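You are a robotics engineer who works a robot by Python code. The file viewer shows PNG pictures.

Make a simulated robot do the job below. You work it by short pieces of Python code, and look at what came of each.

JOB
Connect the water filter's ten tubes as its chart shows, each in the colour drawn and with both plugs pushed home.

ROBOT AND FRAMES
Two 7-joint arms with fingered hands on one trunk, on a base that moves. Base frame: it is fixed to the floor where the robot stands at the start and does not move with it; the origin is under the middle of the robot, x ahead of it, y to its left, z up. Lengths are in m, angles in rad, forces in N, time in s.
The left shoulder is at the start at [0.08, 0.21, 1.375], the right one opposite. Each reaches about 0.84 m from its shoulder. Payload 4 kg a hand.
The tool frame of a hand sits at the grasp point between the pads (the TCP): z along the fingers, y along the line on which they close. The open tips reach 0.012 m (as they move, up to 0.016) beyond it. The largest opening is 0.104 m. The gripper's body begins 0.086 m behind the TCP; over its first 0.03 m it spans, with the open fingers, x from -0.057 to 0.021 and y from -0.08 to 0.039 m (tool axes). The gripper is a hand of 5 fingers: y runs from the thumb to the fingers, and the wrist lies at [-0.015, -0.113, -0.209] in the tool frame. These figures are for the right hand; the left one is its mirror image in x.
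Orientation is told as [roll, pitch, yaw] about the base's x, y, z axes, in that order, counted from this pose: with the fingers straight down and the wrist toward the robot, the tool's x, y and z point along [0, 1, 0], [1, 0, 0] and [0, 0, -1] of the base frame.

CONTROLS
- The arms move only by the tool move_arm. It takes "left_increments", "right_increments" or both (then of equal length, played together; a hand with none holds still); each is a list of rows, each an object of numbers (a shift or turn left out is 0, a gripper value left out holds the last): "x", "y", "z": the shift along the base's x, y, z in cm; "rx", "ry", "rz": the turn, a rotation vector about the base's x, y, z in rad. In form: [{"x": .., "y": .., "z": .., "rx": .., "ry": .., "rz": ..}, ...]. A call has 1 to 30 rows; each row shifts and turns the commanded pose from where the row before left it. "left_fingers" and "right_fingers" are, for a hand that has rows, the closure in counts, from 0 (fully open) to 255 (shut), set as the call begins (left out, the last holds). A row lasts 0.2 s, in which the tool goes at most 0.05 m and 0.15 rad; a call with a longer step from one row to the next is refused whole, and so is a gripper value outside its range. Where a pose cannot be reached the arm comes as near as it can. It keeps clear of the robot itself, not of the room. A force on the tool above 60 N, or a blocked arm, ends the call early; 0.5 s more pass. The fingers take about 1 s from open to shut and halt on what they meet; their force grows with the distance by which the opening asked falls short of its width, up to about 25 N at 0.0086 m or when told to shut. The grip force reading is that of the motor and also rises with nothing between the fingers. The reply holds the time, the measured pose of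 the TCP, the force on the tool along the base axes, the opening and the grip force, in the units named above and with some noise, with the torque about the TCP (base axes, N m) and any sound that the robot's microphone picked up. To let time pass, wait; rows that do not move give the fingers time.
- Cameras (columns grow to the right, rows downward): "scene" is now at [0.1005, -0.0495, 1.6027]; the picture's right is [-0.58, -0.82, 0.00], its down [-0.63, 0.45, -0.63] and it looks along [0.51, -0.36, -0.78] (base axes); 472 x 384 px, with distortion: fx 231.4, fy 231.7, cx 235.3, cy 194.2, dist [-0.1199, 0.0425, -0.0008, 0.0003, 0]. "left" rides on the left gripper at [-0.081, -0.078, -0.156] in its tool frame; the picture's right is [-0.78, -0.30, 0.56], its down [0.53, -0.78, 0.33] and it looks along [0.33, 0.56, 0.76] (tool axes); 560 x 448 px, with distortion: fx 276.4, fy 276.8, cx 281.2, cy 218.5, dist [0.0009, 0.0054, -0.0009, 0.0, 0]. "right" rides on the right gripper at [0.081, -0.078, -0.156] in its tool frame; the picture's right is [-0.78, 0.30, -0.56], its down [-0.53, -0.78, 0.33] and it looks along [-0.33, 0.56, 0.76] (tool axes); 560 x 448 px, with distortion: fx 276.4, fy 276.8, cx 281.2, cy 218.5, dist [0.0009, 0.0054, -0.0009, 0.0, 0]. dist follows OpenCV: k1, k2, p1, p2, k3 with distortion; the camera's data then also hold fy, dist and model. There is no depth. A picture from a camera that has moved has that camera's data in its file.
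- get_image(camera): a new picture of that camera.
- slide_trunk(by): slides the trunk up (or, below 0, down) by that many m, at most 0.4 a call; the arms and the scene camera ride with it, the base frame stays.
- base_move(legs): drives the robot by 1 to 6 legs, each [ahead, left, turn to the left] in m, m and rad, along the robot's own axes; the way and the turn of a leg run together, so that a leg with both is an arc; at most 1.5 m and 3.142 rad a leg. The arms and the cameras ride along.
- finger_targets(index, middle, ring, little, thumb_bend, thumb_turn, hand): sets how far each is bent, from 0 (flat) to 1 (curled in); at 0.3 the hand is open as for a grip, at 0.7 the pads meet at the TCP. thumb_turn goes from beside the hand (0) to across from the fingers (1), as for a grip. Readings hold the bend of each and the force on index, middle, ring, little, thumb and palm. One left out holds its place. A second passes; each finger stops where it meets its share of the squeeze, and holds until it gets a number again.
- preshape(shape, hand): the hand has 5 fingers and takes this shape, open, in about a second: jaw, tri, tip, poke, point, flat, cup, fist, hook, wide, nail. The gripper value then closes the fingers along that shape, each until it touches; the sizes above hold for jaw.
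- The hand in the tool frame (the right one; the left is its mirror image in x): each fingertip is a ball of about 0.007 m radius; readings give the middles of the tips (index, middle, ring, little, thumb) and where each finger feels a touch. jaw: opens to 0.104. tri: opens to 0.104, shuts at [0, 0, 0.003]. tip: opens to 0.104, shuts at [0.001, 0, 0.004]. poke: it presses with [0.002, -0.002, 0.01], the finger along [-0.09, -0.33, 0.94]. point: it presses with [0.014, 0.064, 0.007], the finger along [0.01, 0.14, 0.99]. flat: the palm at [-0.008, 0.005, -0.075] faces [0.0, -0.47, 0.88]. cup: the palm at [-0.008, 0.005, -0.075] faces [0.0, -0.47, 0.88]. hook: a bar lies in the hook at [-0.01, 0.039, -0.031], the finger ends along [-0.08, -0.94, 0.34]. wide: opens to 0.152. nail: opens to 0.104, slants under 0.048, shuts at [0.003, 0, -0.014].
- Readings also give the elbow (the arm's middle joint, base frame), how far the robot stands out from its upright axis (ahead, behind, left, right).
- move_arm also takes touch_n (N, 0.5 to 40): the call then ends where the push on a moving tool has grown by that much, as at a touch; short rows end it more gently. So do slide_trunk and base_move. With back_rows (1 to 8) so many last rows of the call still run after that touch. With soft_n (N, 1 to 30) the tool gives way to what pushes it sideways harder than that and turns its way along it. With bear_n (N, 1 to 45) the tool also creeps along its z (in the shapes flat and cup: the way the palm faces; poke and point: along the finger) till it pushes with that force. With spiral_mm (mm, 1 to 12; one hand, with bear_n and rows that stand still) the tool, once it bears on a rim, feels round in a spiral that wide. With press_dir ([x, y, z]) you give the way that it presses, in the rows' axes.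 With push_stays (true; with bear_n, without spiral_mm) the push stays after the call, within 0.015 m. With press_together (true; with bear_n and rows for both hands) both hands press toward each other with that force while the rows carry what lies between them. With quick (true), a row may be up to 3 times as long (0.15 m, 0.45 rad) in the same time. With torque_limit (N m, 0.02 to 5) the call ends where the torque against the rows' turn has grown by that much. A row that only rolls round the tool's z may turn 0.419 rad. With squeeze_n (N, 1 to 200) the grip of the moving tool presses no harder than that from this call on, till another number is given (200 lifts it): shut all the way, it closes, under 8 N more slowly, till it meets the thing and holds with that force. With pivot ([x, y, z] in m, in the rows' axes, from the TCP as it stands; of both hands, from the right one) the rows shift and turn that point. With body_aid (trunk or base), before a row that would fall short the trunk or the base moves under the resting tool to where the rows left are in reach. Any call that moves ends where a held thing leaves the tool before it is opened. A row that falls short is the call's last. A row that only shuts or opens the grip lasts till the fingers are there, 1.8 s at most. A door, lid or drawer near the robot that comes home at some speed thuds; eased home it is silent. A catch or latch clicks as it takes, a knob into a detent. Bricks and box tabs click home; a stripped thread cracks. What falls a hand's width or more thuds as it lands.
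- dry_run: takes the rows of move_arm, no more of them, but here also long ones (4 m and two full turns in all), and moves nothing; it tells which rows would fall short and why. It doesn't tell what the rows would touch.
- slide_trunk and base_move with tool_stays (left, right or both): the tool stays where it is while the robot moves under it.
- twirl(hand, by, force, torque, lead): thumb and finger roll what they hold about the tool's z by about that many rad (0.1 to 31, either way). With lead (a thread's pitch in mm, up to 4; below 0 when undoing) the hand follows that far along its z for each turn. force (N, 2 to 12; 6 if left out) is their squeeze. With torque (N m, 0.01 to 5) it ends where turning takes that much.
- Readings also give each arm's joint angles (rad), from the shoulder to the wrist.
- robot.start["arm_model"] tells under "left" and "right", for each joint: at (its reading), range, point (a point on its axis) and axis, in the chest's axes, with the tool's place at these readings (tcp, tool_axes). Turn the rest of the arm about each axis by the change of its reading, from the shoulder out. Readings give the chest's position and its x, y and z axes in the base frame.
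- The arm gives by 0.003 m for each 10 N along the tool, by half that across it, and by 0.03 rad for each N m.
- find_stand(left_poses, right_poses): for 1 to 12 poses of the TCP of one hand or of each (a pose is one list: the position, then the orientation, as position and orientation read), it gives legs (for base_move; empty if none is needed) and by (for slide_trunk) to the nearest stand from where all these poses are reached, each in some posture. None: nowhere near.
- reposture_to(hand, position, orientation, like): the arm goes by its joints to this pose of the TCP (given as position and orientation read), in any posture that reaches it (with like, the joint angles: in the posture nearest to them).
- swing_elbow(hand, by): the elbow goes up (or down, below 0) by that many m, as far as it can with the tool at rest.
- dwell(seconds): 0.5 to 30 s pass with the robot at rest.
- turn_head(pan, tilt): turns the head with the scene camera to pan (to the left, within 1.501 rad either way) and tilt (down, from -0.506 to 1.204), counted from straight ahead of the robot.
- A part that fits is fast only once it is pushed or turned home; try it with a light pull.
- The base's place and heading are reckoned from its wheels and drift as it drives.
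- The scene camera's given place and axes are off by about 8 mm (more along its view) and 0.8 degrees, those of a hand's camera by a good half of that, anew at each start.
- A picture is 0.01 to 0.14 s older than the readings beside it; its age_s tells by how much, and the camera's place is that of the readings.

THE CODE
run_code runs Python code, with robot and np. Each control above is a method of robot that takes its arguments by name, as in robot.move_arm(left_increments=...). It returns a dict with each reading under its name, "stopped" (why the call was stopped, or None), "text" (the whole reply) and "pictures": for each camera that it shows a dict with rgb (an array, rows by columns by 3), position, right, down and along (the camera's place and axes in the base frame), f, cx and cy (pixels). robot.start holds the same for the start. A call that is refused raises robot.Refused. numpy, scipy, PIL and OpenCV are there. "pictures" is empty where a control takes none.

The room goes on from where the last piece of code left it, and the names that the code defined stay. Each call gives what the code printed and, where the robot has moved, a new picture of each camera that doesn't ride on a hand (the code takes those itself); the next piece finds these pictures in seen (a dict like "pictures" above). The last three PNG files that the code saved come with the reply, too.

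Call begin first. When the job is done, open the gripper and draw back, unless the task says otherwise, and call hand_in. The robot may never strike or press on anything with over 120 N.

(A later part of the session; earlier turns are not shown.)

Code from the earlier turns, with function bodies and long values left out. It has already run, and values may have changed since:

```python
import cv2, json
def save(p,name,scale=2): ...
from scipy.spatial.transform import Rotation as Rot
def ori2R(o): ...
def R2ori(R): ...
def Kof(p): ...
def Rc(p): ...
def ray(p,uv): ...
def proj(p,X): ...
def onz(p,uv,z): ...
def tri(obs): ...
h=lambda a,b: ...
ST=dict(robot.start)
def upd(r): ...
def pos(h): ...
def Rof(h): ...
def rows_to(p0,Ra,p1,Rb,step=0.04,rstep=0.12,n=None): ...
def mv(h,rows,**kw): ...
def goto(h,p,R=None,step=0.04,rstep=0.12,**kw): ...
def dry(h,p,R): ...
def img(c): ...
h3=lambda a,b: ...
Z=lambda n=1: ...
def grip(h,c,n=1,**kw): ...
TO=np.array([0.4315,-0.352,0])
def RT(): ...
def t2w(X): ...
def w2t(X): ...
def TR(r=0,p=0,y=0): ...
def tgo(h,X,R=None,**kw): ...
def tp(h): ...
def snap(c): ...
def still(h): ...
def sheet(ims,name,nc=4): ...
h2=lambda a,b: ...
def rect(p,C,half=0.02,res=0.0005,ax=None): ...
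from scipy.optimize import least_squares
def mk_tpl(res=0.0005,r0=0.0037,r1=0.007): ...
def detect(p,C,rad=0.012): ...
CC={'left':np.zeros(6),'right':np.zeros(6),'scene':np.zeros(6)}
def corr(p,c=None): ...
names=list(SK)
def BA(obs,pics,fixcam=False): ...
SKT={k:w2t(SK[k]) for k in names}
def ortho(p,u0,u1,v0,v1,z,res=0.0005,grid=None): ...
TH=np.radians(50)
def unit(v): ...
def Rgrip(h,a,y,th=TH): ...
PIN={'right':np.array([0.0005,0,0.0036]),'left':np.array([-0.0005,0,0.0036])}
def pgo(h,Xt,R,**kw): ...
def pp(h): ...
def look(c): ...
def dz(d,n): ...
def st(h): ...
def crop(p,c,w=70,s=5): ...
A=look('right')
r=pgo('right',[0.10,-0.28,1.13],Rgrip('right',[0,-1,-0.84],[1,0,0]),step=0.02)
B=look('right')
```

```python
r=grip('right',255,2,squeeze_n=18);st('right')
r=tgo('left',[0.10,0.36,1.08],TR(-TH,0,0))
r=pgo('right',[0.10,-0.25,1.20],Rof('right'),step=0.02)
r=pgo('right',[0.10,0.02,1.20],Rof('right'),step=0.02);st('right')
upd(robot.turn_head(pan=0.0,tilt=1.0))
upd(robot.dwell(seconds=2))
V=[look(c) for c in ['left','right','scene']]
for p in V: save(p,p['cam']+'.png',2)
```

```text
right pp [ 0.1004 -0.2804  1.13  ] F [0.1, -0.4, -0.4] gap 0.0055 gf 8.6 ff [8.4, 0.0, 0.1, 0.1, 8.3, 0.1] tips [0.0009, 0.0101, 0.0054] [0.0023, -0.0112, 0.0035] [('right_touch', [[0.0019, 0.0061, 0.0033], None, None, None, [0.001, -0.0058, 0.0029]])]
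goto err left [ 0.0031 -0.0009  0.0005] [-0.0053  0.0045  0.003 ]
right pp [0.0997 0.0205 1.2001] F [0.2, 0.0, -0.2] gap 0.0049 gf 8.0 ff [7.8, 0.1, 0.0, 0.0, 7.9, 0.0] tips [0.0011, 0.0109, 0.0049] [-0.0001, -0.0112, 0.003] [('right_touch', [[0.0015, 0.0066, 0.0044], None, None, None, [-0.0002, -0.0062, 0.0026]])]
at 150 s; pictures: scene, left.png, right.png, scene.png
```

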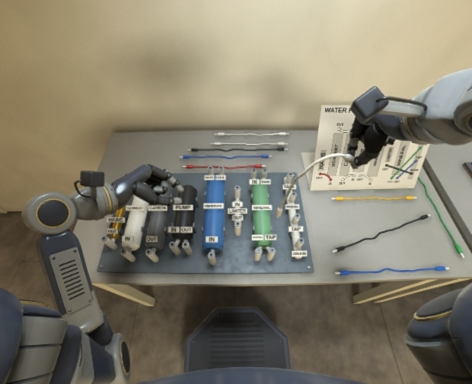

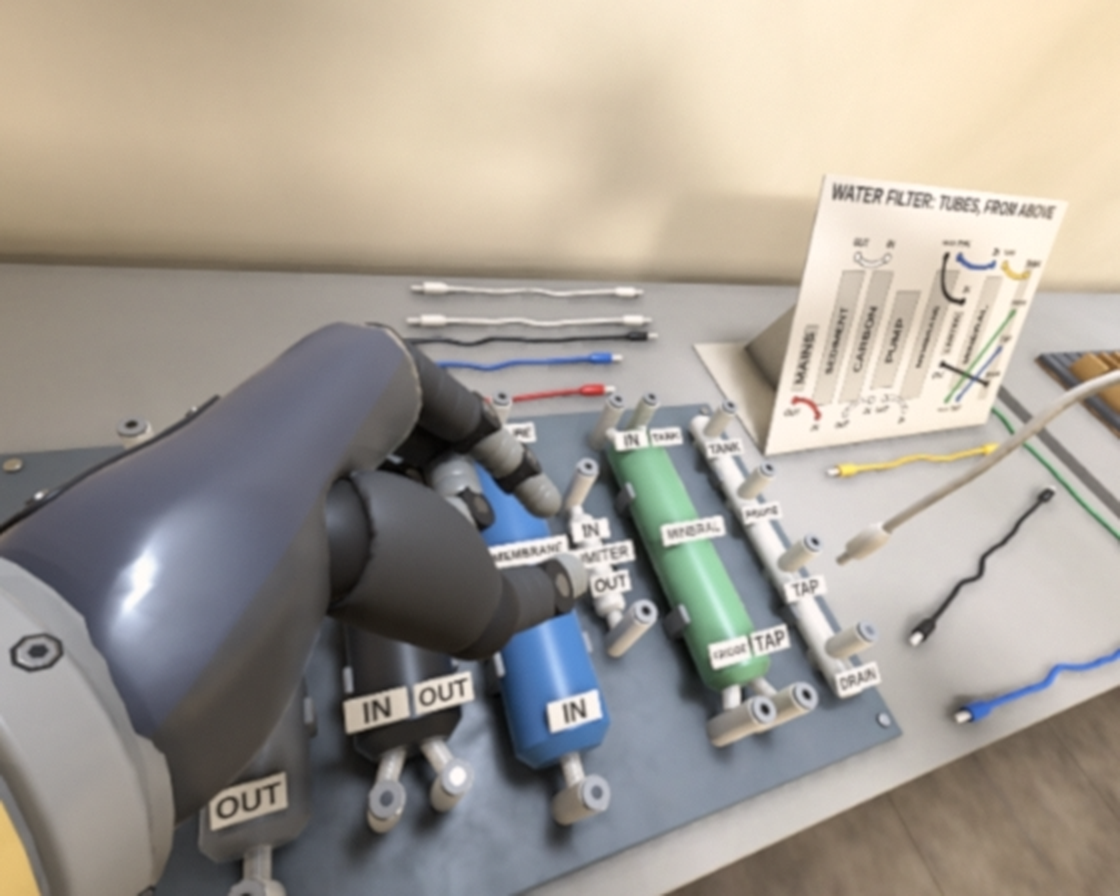

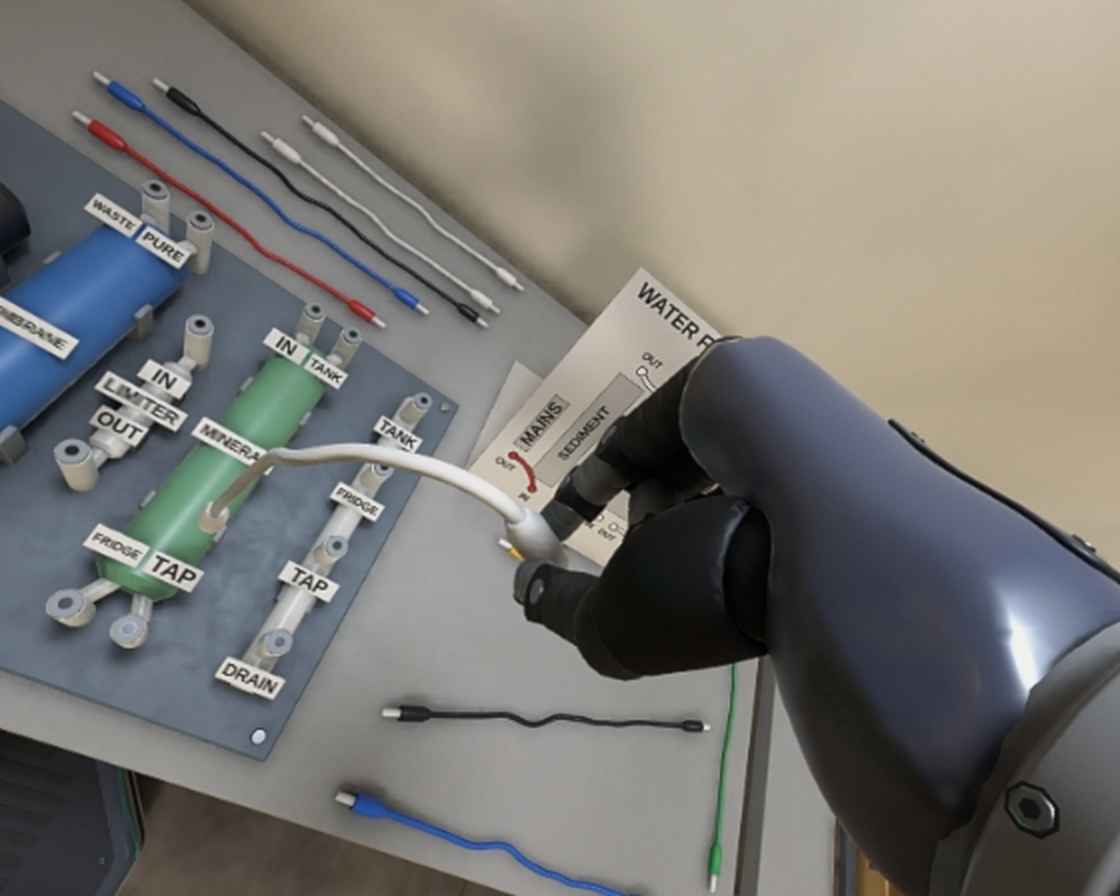

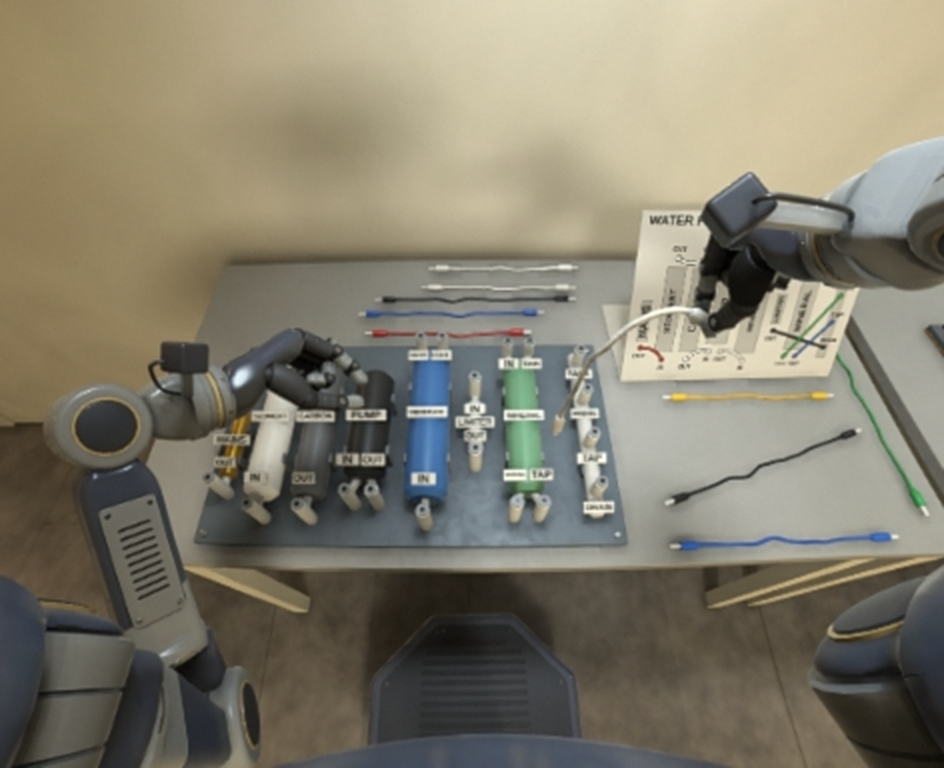

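```python
def fitcam(p,rad=0.012,thr=0.8,prior=True):
    c=CC[p['cam']].copy()
    for rd in [rad,0.005]:
        q=corr(p,c); ob=[]
        for k in names:
            d=detect(q,t2w(SKT[k]),rd)
            if d and d[1]>thr: ob.append((t2w(SKT[k]),d[0]))
        X=np.array([o[0] for o in ob]);U=np.array([o[1] for o in ob])
        f=lambda x: np.concatenate([(proj(corr(p,x),X)-U).ravel(),x/np.array([.008]*3+[.014]*3)*0.3])
        s=least_squares(f,c,loss='soft_l1',f_scale=0.4,x_scale=0.01);c=s.x
    print(len(ob),np.median(np.abs(f(c)[:-6])),c); return c
CC['scene']=fitcam(V[2],0.02,0.7)
V[2]=corr(V[2])
def zoom(p,c,w=30,s=8,marks=None,plug=None):
    x0,y0=int(round(c[0]))-w,int(round(c[1]))-w
    M=np.array([[s,0,-x0*s],[0,s,-y0*s]],float)
    im=cv2.warpAffine(p['rgb'],M,(2*w*s,2*w*s),flags=cv2.INTER_CUBIC)
    tk=10 if w<=60 else 20
    for x in range(-(-x0//tk)*tk,x0+2*w,tk):
        X=(x-x0)*s; cv2.putText(im,str(x),(X+2,12),0,0.4,(255,255,0),1); im[::6,X]=(255,0,255)
    for y in range(-(-y0//tk)*tk,y0+2*w,tk):
        Y=(y-y0)*s; cv2.putText(im,str(y),(0,Y-2),0,0.4,(255,255,0),1); im[Y,::6]=(255,0,255)
    def P_(X): return ((proj(p,X)-[x0,y0])*s)
    if marks is not None:
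        for u in P_(np.array(marks)): cv2.drawMarker(im,tuple(int(round(v)) for v in u),(0,255,0),cv2.MARKER_CROSS,9,1)
    if plug is not None:
        for seg in outline(p,*plug):
            cv2.polylines(im,[np.round(P_(seg)*16).astype(np.int32)],False,(0,255,0),1,cv2.LINE_AA,4)
    return im
PROF=[(0,0.0032),(0.015,0.0032),(0.015,0.0063),(0.036,0.0063),(0.044,0.0042)]
def outline(p,T,a):
    "T: stem tip (world), a: unit axis toward the tip"
    v=unit(T-a*0.02-p['position']); n=unit(np.cross(a,v)); m=np.cross(n,a)
    segs=[np.array([T-a*s+sg*n*r for s,r in PROF]) for sg in(1,-1)]
    an=np.linspace(0,2*np.pi,25)
    for s,r in [PROF[0],PROF[2],PROF[4]]:
        segs.append(T-a*s+r*(np.cos(an)[:,None]*n+np.sin(an)[:,None]*m))
    return segs
sheet([zoom(V[0],(432,272)),zoom(V[1],(106,258)),zoom(V[2],(280,210))],'a.png',3)
```

```text
18 0.027815045006974515 [ 0.     -0.0029  0.0069  0.0003  0.0042  0.0172]
at 150 s; pictures: a.png
```

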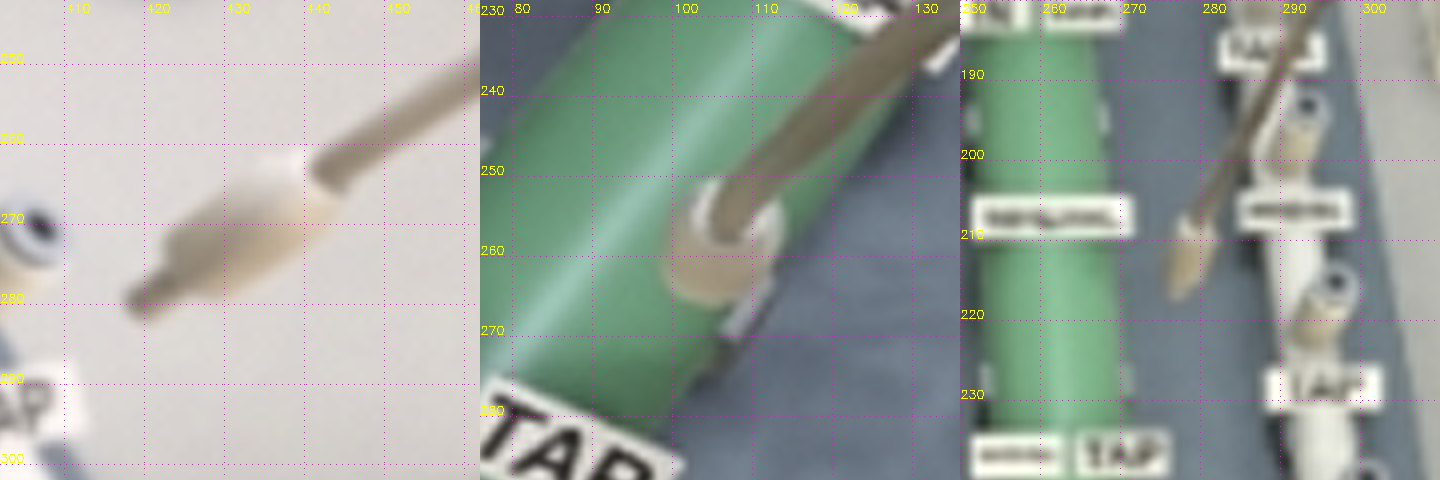

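```python
LP=0.044
def fitplug(obs,T0=None,a0=(0,0,-1),extra=None):
    if T0 is None: T0=tri([(p,u) for p,s,u in obs])[0]
    def f(x):
        T=x[:3];a=unit(x[3:]); o=[(proj(p,T-a*s)[0]-u) for p,s,u in obs]+[[np.linalg.norm(x[3:])-1]]
        if extra: o.append(extra(T,a))
        return np.concatenate(o)
    s=least_squares(f,np.concatenate([T0,a0]),x_scale=[.01]*3+[.3]*3)
    print('res',np.round(f(s.x),2)); return s.x[:3],unit(s.x[3:])
T,a=fitplug([(V[0],0,(419.5,279.7)),(V[0],LP,(442.5,264)),(V[1],LP,(107,255.5)),(V[2],0,(277,216)),(V[2],LP,(279.5,207.7))])
print(w2t(T),a@RT())
def showplug(V,T,a,name='a.png',w=30,s=8,nc=3): sheet([zoom(p,proj(p,T-a*0.022)[0],w,s,plug=(T,a)) for p in V],name,nc)
showplug(V,T,a)
```

```text
res [ 0.   -0.01  0.32  0.58  0.28 -0.88 -0.01  0.02  0.09  0.78 -0.  ]
[0.1067 0.1227 0.9676] [ 0.0412 -0.0054 -0.9991]
at 150 s; pictures: a.png
```

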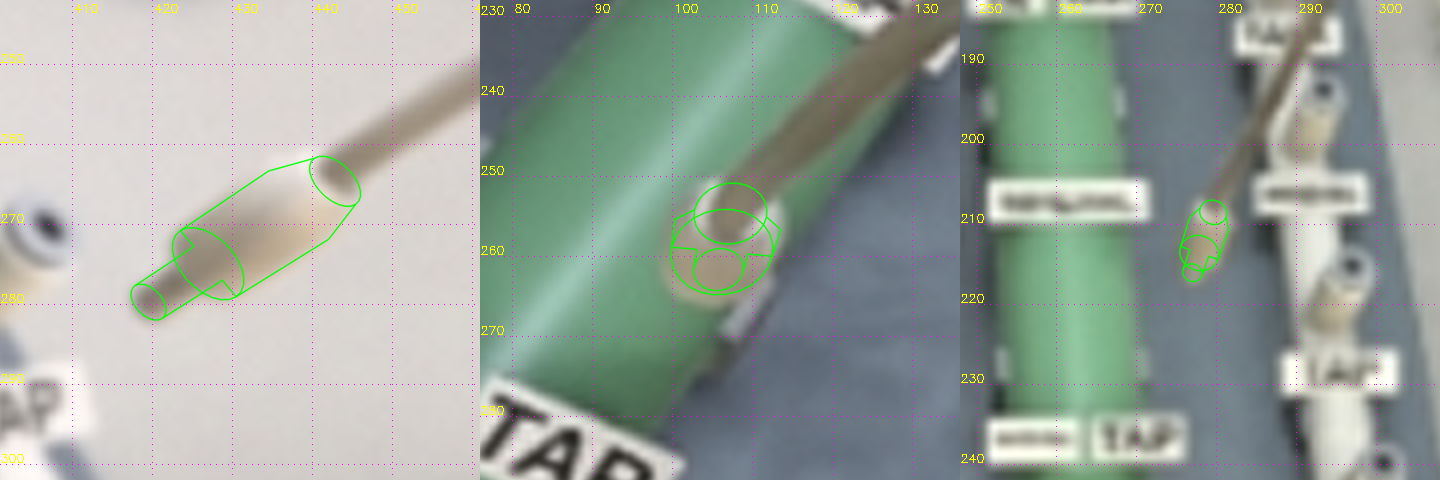

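```python
SG=0.028
G=w2t(T-a*SG); RL=Rgrip('left',[0,0,-1],[1,0,0])
grip('left',160,2)
r=pgo('left',G+[0,0.06,0.0],RL,step=0.03)
r=pgo('left',G+[0,0.025,0.0],RL,step=0.01);still('left');st('left');st('right')
V2=[look(c) for c in ['left','right','scene']]
showplug(V2,T,a,w=40,s=6)
```

```text
goto err left [ 0.0014 -0.0016 -0.0022] [ 0.0083 -0.0064 -0.002 ]
left pp [0.1042 0.1474 0.9956] F [-0.4, -0.2, -0.2] gap 0.0384 gf 0.0 ff [0.0, 0.0, 0.0, 0.0, 0.1, 0.0] tips [0.0004, 0.0264, 0.0038] [0.0004, -0.0266, 0.0038] []
right pp [0.0994 0.0193 1.2003] F [-0.7, 0.2, -0.5] gap 0.0069 gf 7.7 ff [7.6, 0.0, 0.0, 0.0, 7.5, 0.0] tips [0.0011, 0.0109, 0.0049] [-0.0007, -0.0112, 0.0018] [('right_touch', [[0.0018, 0.0063, 0.0044], None, None, None, [0.0, -0.0065, 0.003]])]
at 159 s; pictures: scene, a.png
```

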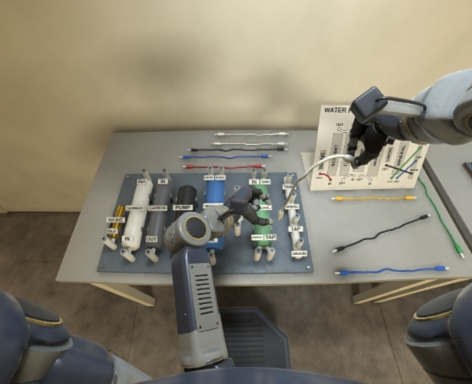

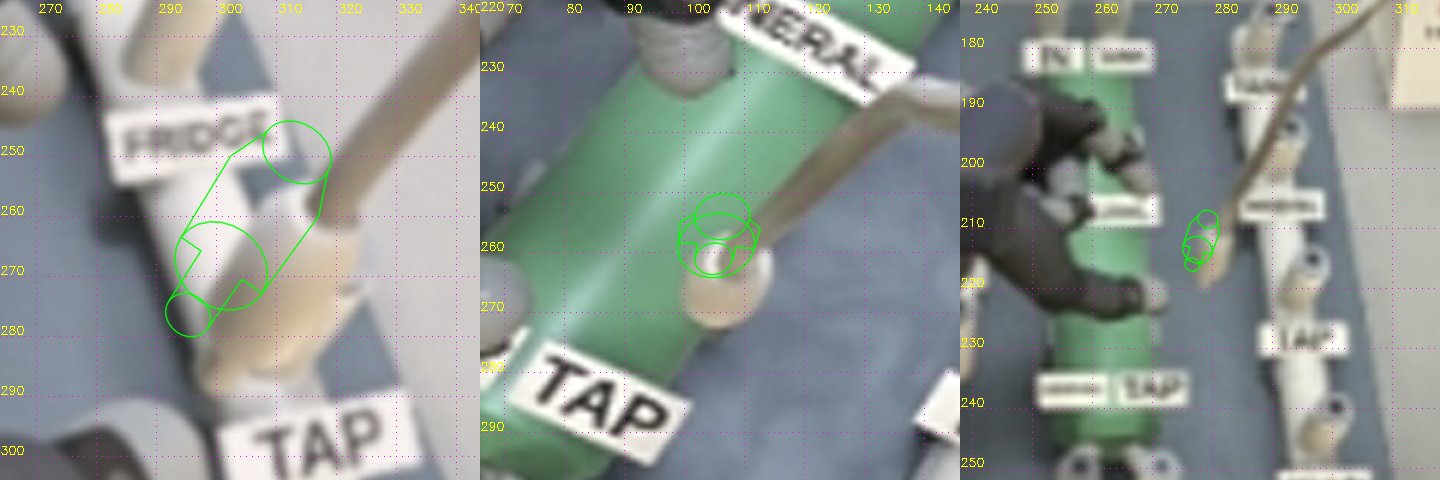

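```python
ims=[]
for i in range(12):
    upd(robot.dwell(seconds=0.5 if i<8 else 2))
    ims.append(zoom(look('right'),(106,262),20,6))
sheet(ims,'a.png',6);st('right');print(ST['time_s'])
```

```text
right pp [0.0995 0.0193 1.2003] F [0.3, 0.5, -0.1] gap 0.0073 gf 8.1 ff [8.0, 0.1, 0.1, 0.1, 8.0, 0.1] tips [0.0011, 0.0102, 0.0042] [0.0015, -0.0116, 0.0027] [('right_touch', [[0.0007, 0.0059, 0.0042], None, None, None, [0.0006, -0.007, 0.0032]])]
175.9
at 176 s; pictures: scene, a.png
```

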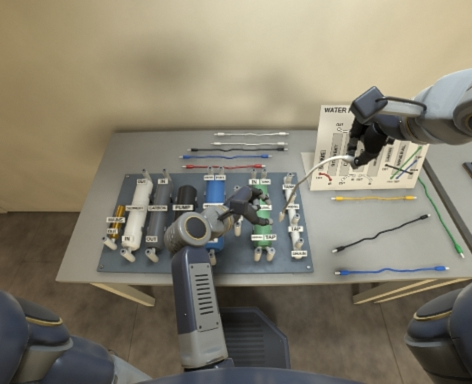

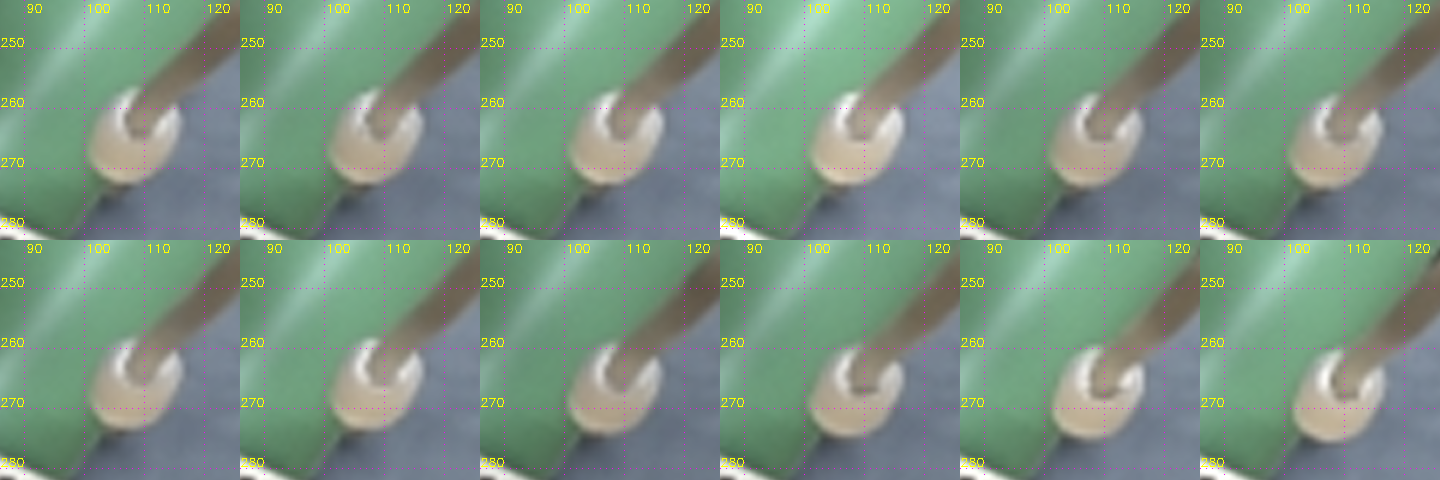

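```python
V3=[look(c) for c in ['left','right','scene']]
sheet([zoom(V[1],(270,270),30,8),zoom(V2[1],(270,270),30,8),zoom(V3[1],(270,270),30,8)]+[zoom(p,proj(p,T-a*0.022+t2w([-.008,-.008,-.003])-TO)[0],30,8) for p in V3],'a.png',3)
```

```text
at 179 s; pictures: a.png
```

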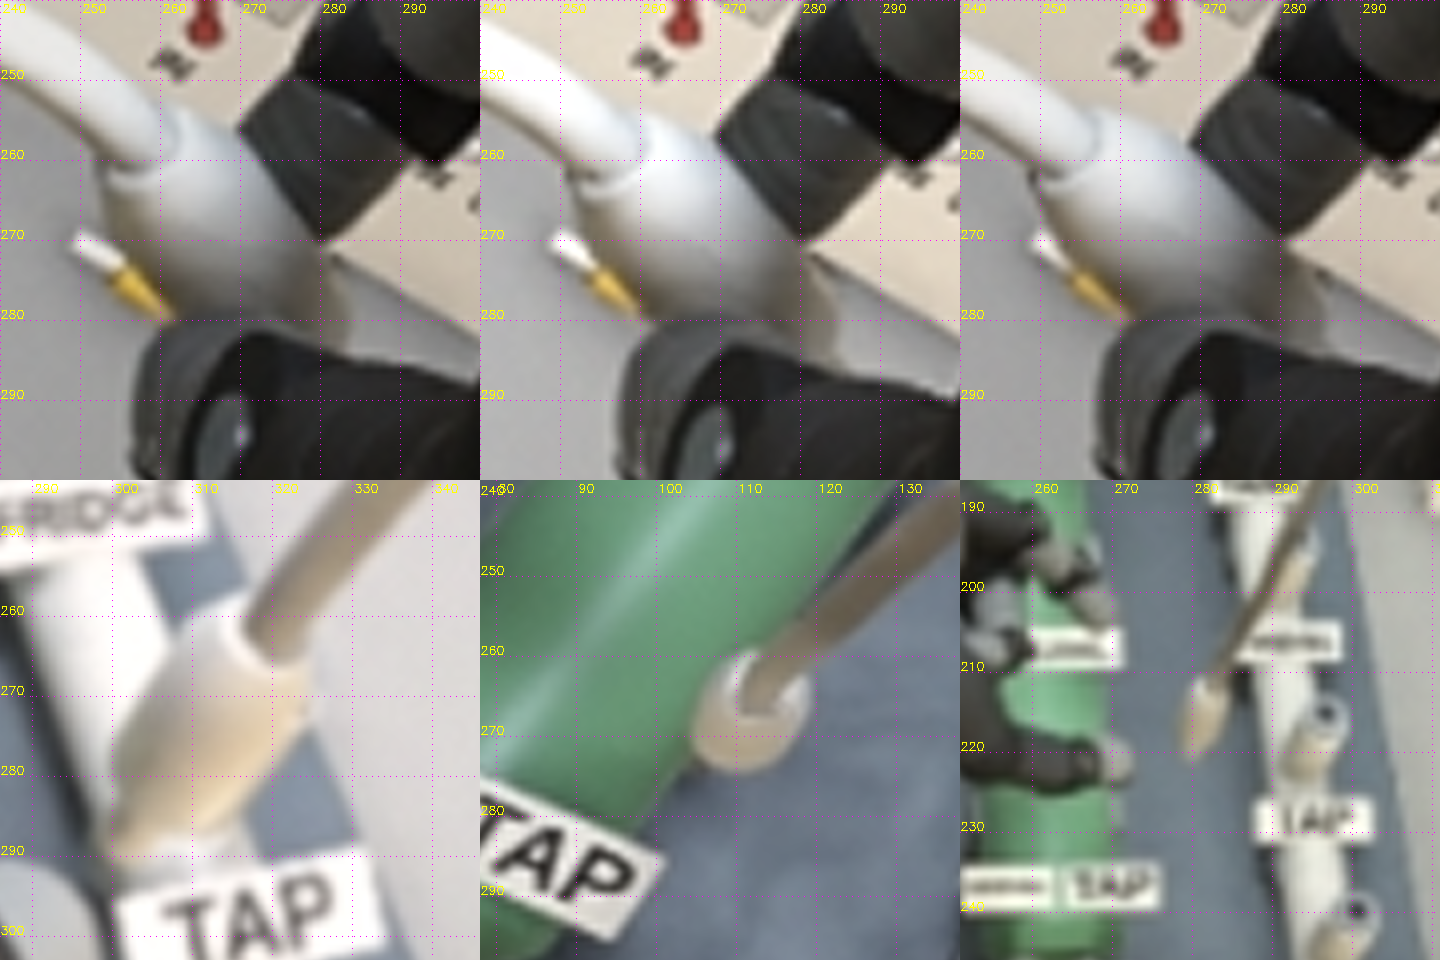

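```python
T,a=fitplug([(V3[0],0,(302.3,288.5)),(V3[0],LP,(319.5,262.5)),(V3[1],LP,(112.7,264.5)),(V3[2],0,(279.7,219.5)),(V3[2],LP,(281.8,212))])
print(w2t(T),a@RT())
G=w2t(T-a*SG)
r=pgo('left',G,RL,step=0.008);st('left')
V4=[look(c) for c in ['left','right','scene']]
r=grip('left',255,1,squeeze_n=18);st('left')
V5=[look(c) for c in ['left','right','scene']]
showplug(V4+V5,T,a,w=40,s=6)
```

```text
res [-0.03 -0.27  0.13  0.07 -0.11 -0.59 -0.06  0.89  0.53  0.62 -0.  ]
[0.1019 0.1127 0.9511] [-0.0013 -0.0021 -1.    ]
left pp [0.1017 0.1129 0.9794] F [0.4, -0.2, 0.4] gap 0.0384 gf 0.1 ff [0.1, 0.0, 0.0, 0.0, 0.0, 0.0] tips [0.0004, 0.0264, 0.0038] [0.0004, -0.0266, 0.0038] []
left pp [0.1018 0.113  0.9794] F [0.3, 0.1, 0.2] gap 0.0096 gf 18.3 ff [0.1, 0.0, 0.0, 0.0, 0.1, 0.0] tips [-0.0051, 0.006, 0.0021] [0.0013, -0.0019, -0.0005] []
at 187 s; pictures: scene, a.png
```

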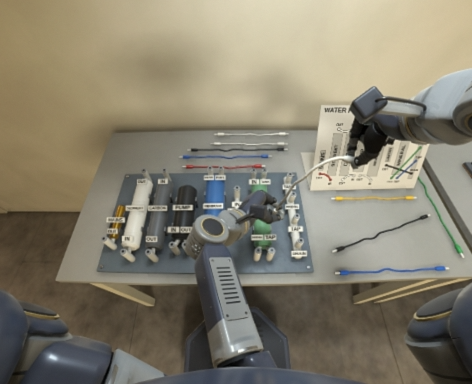

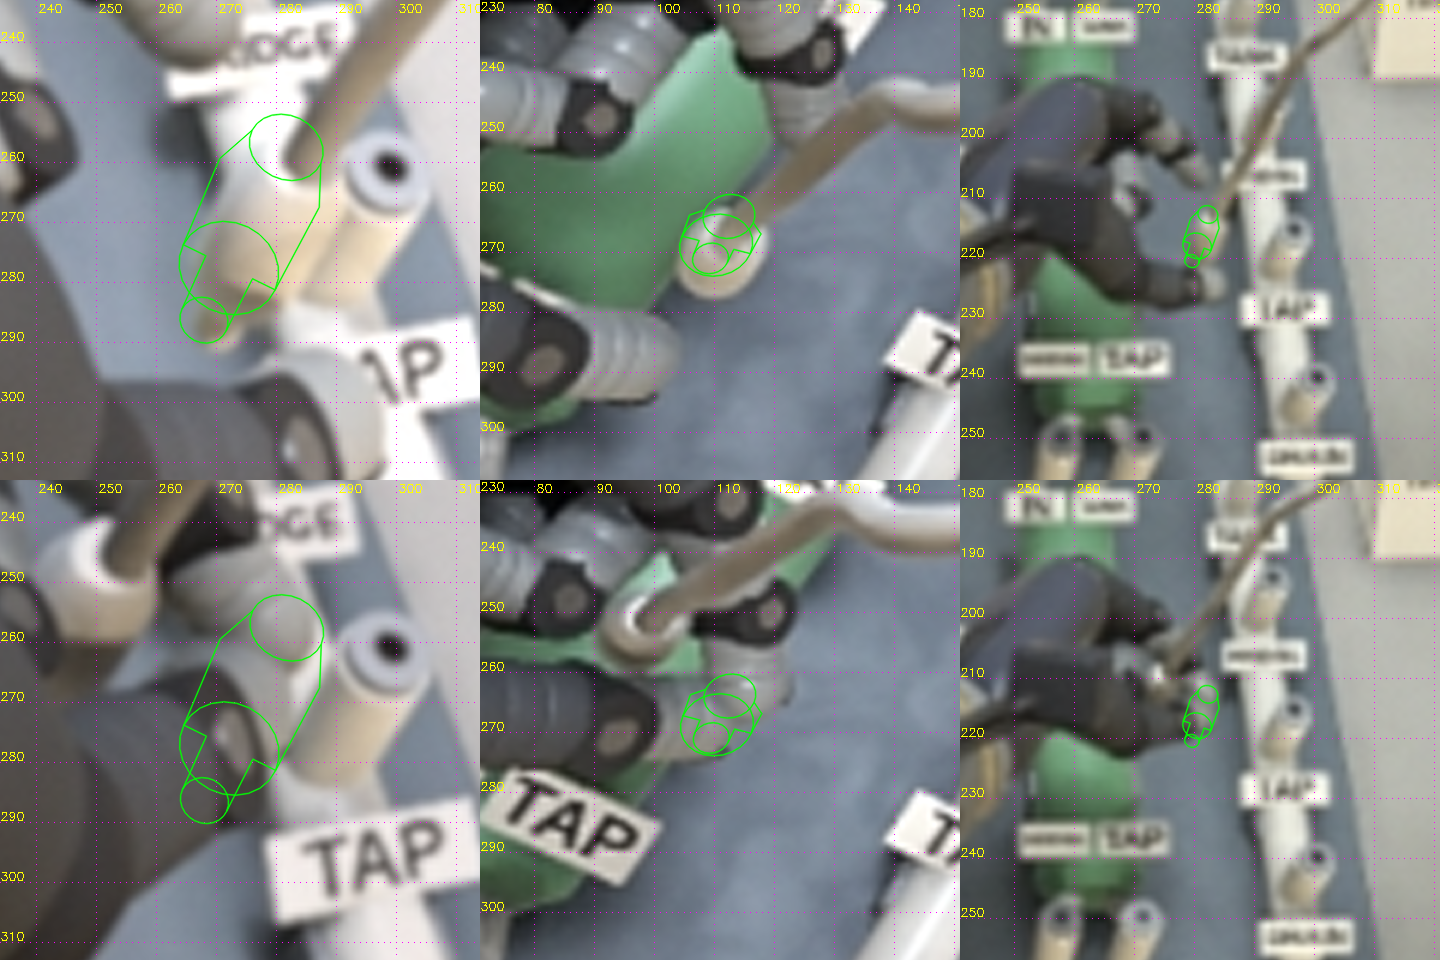

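```python
r=grip('left',170,2,squeeze_n=5);st('left')
upd(robot.dwell(seconds=1))
V6=[look(c) for c in ['left','right','scene']]
def tipsW(h): return pos(h)+np.array(ST[h+'_fingertips'])[[0,4]]@Rof(h).T
def zoomt(p,c,w,s,hands=('left','right'),plug=None,tips=None):
    im=zoom(p,c,w,s,plug=plug); x0,y0=int(round(c[0]))-w,int(round(c[1]))-w
    for X in (tips if tips is not None else np.vstack([tipsW(h) for h in hands])):
        d=(X-p['position'])@p['along']
        if d<0.03: continue
        v=unit(X-p['position']); n=unit(np.cross(v,[0.3,0.2,1])); m=np.cross(v,n); an=np.linspace(0,2*np.pi,25)
        u=(proj(p,X+0.007*(np.cos(an)[:,None]*n+np.sin(an)[:,None]*m))-[x0,y0])*s
        if np.abs(u).max()<5000: cv2.polylines(im,[np.round(u*16).astype(np.int32)],False,(255,80,0),1,cv2.LINE_AA,4)
    return im
C=t2w(pp('left'))
sheet([zoomt(p,proj(p,C)[0],40,6) for p in V6]+[zoomt(p,proj(p,t2w(pp('right')))[0],40,6) for p in V6[1:]],'a.png',3)
```

```text
left pp [0.1018 0.113  0.9794] F [-0.3, -0.4, -0.3] gap 0.0361 gf 0.1 ff [0.0, 0.1, 0.0, 0.0, 0.0, 0.1] tips [-0.0005, 0.0255, 0.0043] [-0.0005, -0.025, 0.0032] []
at 194 s; pictures: scene, a.png
```

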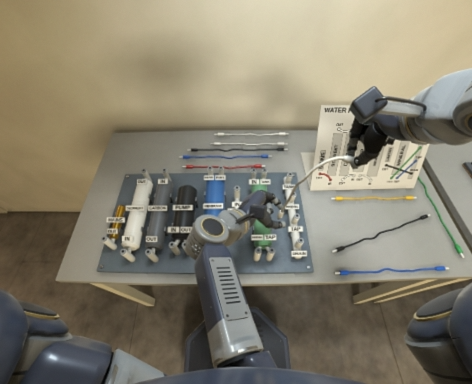

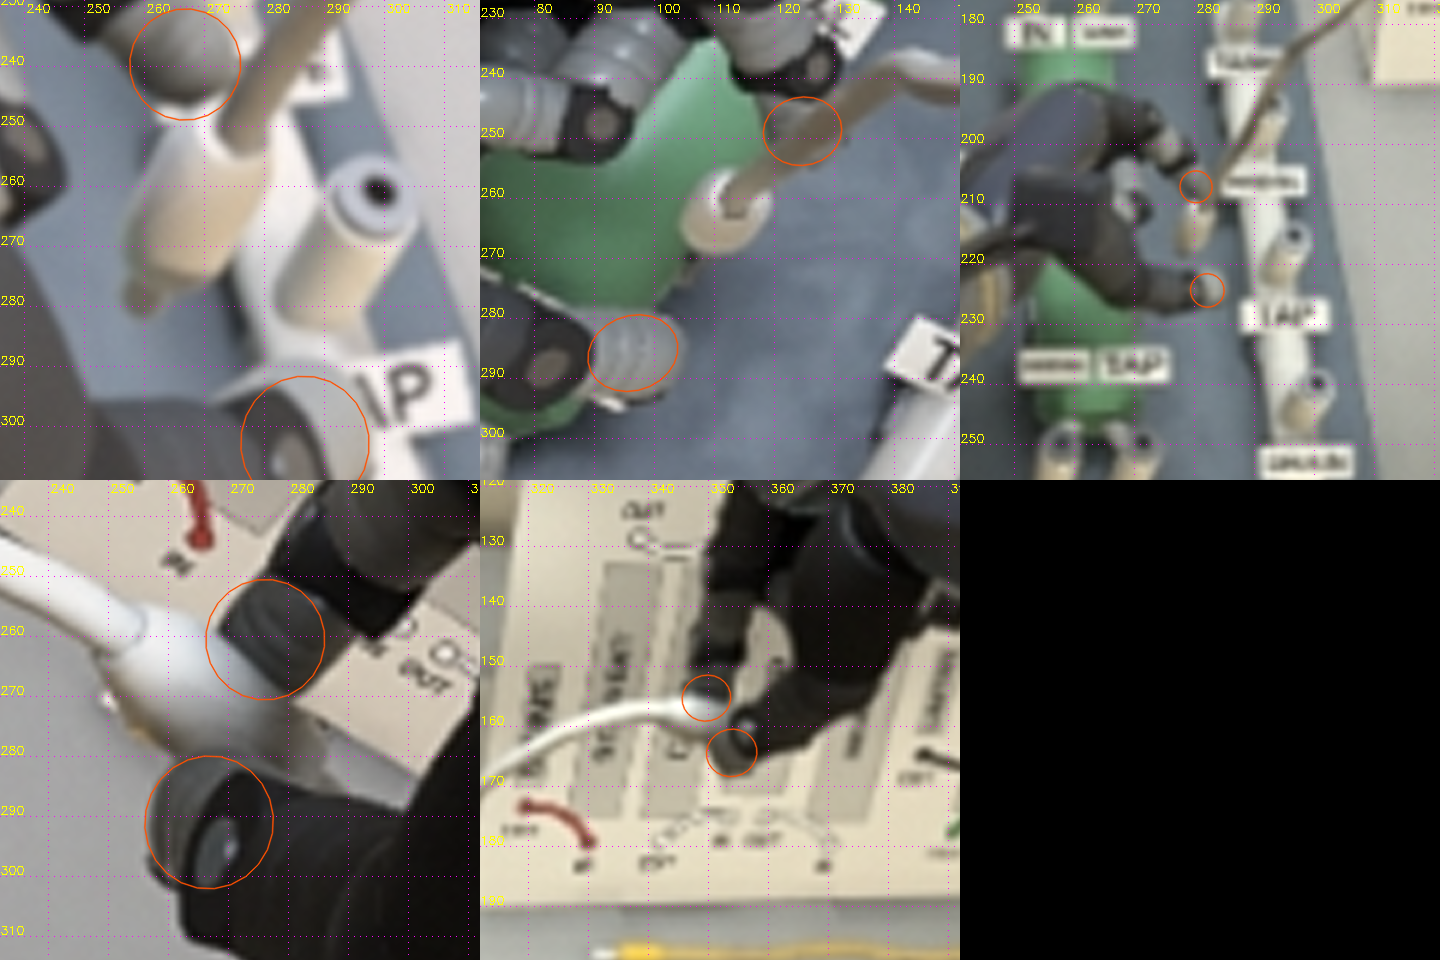

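```python
T,a=fitplug([(V6[0],0,(259.5,278.5)),(V6[0],LP,(274.5,251.5)),(V6[1],LP,(112.8,260.5)),(V6[2],0,(279,217.5)),(V6[2],LP,(281,209))])
print(w2t(T),a@RT())
G=w2t(T-a*SG)+[-0.001,-0.001,0]
r=pgo('left',G,RL,step=0.008);st('left')
V4=[look(c) for c in ['left','right','scene']]
t4=tipsW('left')
r=grip('left',255,1,squeeze_n=4);st('left')
V5=[look(c) for c in ['left','right','scene']]
C=t2w(pp('left'))
sheet([zoomt(p,proj(p,C)[0],40,6,plug=(T,a),tips=t4) for p in V4]+[zoomt(p,proj(p,C)[0],40,6) for p in V5],'a.png',3)
```

```text
res [ 0.41 -0.16  0.64  0.28 -0.01 -1.74 -1.41  0.33 -0.2   1.92  0.  ]
[0.1098 0.1172 0.9508] [ 0.0608  0.0313 -0.9977]
left pp [0.1071 0.1156 0.9803] F [-0.2, -0.7, -0.3] gap 0.0361 gf 0.1 ff [0.0, 0.1, 0.0, 0.0, 0.0, 0.1] tips [-0.0005, 0.0255, 0.0043] [-0.0005, -0.025, 0.0032] []
left pp [0.1069 0.1154 0.9803] F [0.2, 0.1, 0.7] gap 0.0058 gf 3.4 ff [2.2, 0.0, 0.1, 0.0, 2.2, 0.0] tips [-0.0006, 0.006, 0.0038] [0.0003, -0.0152, 0.003] [('left_touch', [[-0.0024, 0.0007, 0.0058], None, None, None, [-0.002, -0.0091, 0.0048]])]
at 200 s; pictures: scene, a.png
```

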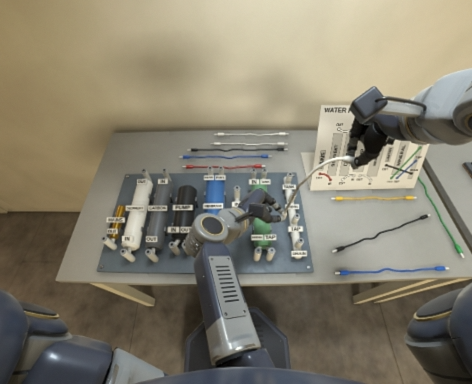

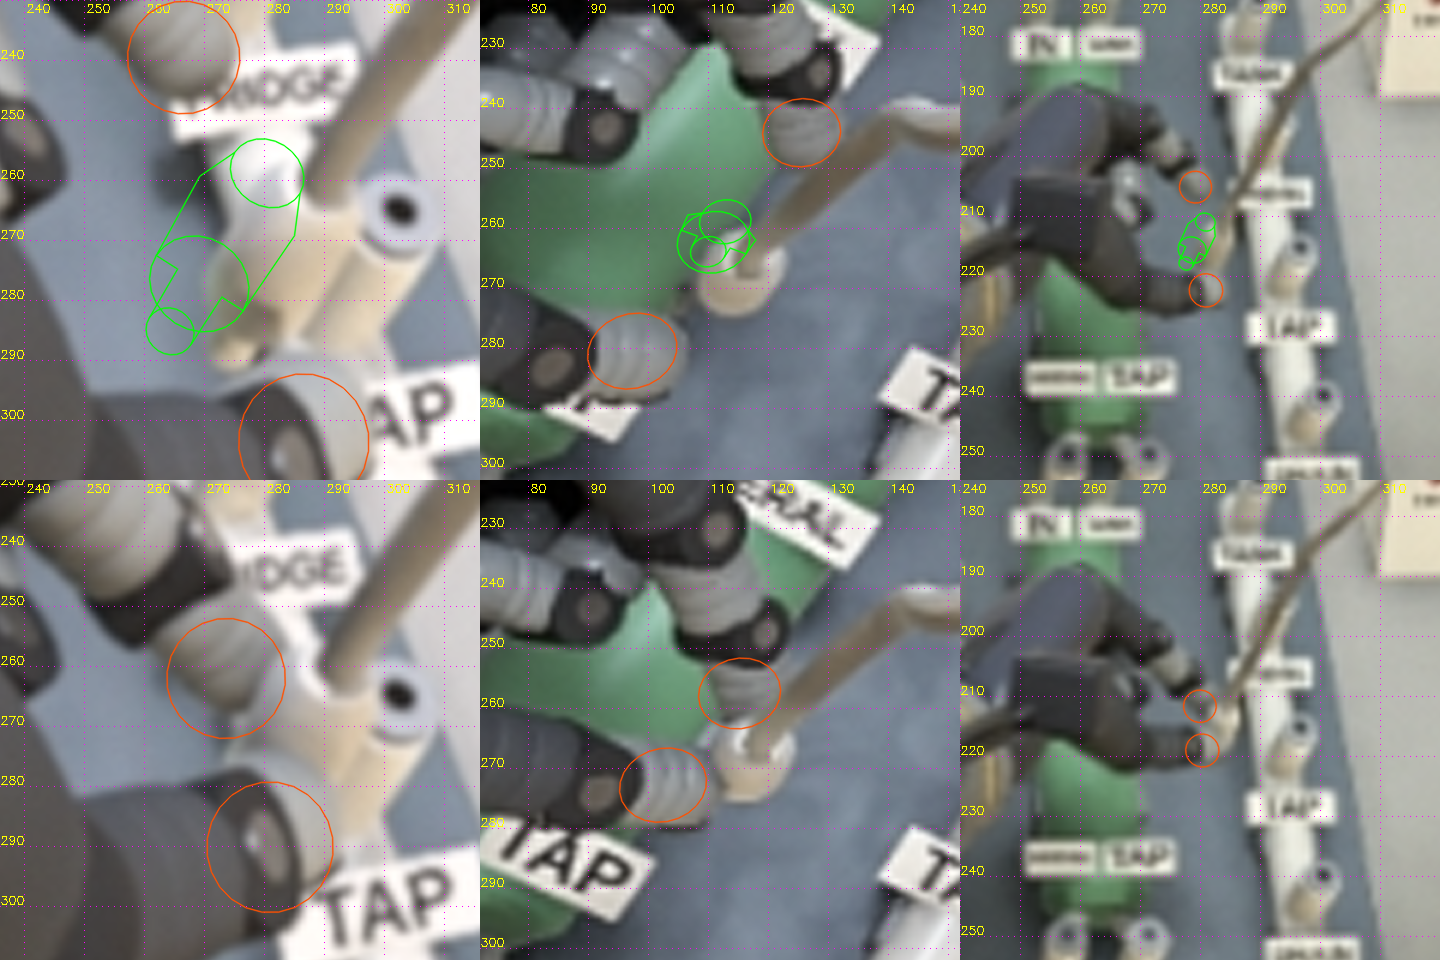

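```python
G=pp('left')+[-0.003,-0.006,-0.001]
r=grip('left',175,1)
r=pgo('left',G,RL,step=0.008)
upd(robot.dwell(seconds=2))
V4=[look(c) for c in ['left','right','scene']]
t4=tipsW('left')
r=grip('left',255,1,squeeze_n=4);st('left')
V5=[look(c) for c in ['left','right','scene']]
C=t2w(pp('left'))
sheet([zoomt(p,proj(p,C)[0],40,6,tips=t4) for p in V4]+[zoomt(p,proj(p,C)[0],40,6) for p in V5],'a.png',3)
```

```text
left pp [0.104  0.1102 0.9792] F [0.3, -0.7, -0.2] gap 0.0047 gf 3.8 ff [4.3, 0.1, 0.0, 0.1, 4.1, 0.1] tips [-0.0014, 0.0077, 0.0048] [0.0005, -0.0159, 0.0026] [('left_touch', [[-0.0009, 0.0025, 0.0039], None, None, None, [-0.0001, -0.0107, 0.0045]])]
at 208 s; pictures: scene, a.png
```

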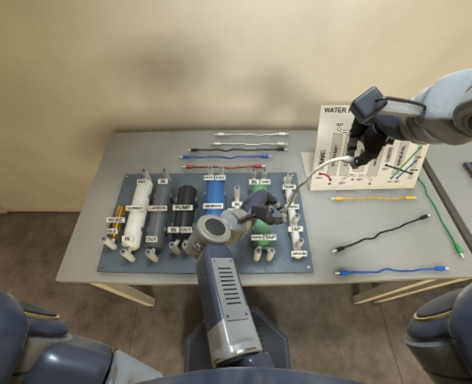

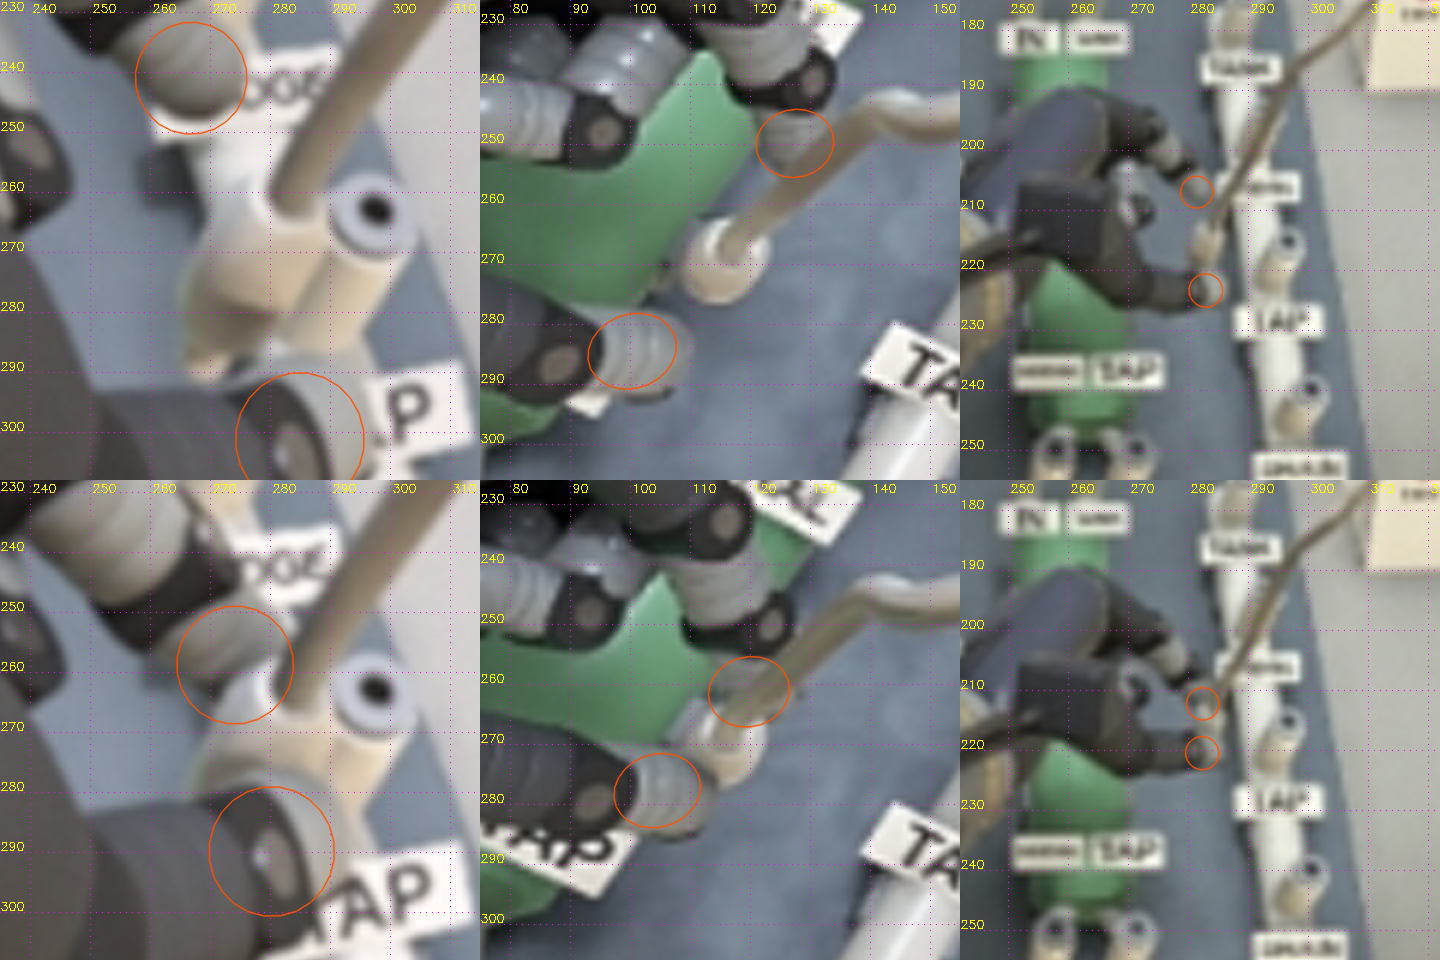

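```python
r=grip('left',255,2,squeeze_n=22);st('left')
def go2(tl,Rl,tr,Rr,step=0.03,rstep=0.1,pin=True,**kw):
    pl=t2w(tl)-(Rl@PIN['left'] if pin else 0); pr=t2w(tr)-(Rr@PIN['right'] if pin else 0)
    n=max(len(rows_to(pos('left'),Rof('left'),pl,Rl,step,rstep)),len(rows_to(pos('right'),Rof('right'),pr,Rr,step,rstep)))
    a=rows_to(pos('left'),Rof('left'),pl,Rl,n=n); b=rows_to(pos('right'),Rof('right'),pr,Rr,n=n)
    for i in range(0,n,30):
        r=upd(robot.move_arm(left_increments=a[i:i+30],right_increments=b[i:i+30],**kw))
        if r['stopped']: print('STOPPED',r['stopped']);break
    for h,p_,R_ in(('left',pl,Rl),('right',pr,Rr)):
        e=pos(h)-p_; er=Rot.from_matrix(Rof(h)@R_.T).as_rotvec()
        if np.linalg.norm(e)>0.004 or np.linalg.norm(er)>0.03: print('go2 err',h,e,er)
    return r
r=go2([0.10,0.31,1.06],TR(-0.7,0,0),[0.10,0.18,1.06],TR(0.7,0,0))
st('left');st('right')
V=[look(c) for c in ['left','right','scene']]
CL,CR=t2w(pp('left')),t2w(pp('right'))
sheet([zoomt(p,proj(p,CL)[0],40,6) for p in V]+[zoomt(p,proj(p,CR)[0],40,6) for p in V],'a.png',3)
save(V[2],'scene.png',2)
```

```text
left pp [0.104  0.1101 0.9792] F [-0.3, -0.2, 0.4] gap 0.0042 gf 21.7 ff [21.0, 0.0, 0.0, 0.0, 21.1, 0.0] tips [-0.0006, 0.0082, 0.0053] [0.0002, -0.0124, 0.002] [('left_touch', [[-0.001, 0.004, 0.0039], None, None, None, [-0.0002, -0.0075, 0.0034]])]
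left pp [0.1019 0.3105 1.0593] F [-0.5, -0.1, 0.0] gap 0.0041 gf 22.5 ff [20.9, 0.0, 0.1, 0.0, 20.9, 0.0] tips [-0.0004, 0.0076, 0.0044] [0.0002, -0.0124, 0.002] [('left_touch', [[-0.001, 0.0039, 0.004], None, None, None, [0.0003, -0.0085, 0.0035]])]
right pp [0.0999 0.1808 1.0594] F [-0.3, 0.1, 0.3] gap 0.0066 gf 7.8 ff [7.7, 0.1, 0.0, 0.0, 7.6, 0.0] tips [0.0005, 0.0108, 0.0047] [0.0013, -0.0119, 0.0024] [('right_touch', [[0.0003, 0.0066, 0.0038], None, None, None, [0.0007, -0.0061, 0.0027]])]
at 215 s; pictures: scene, a.png, scene.png
```

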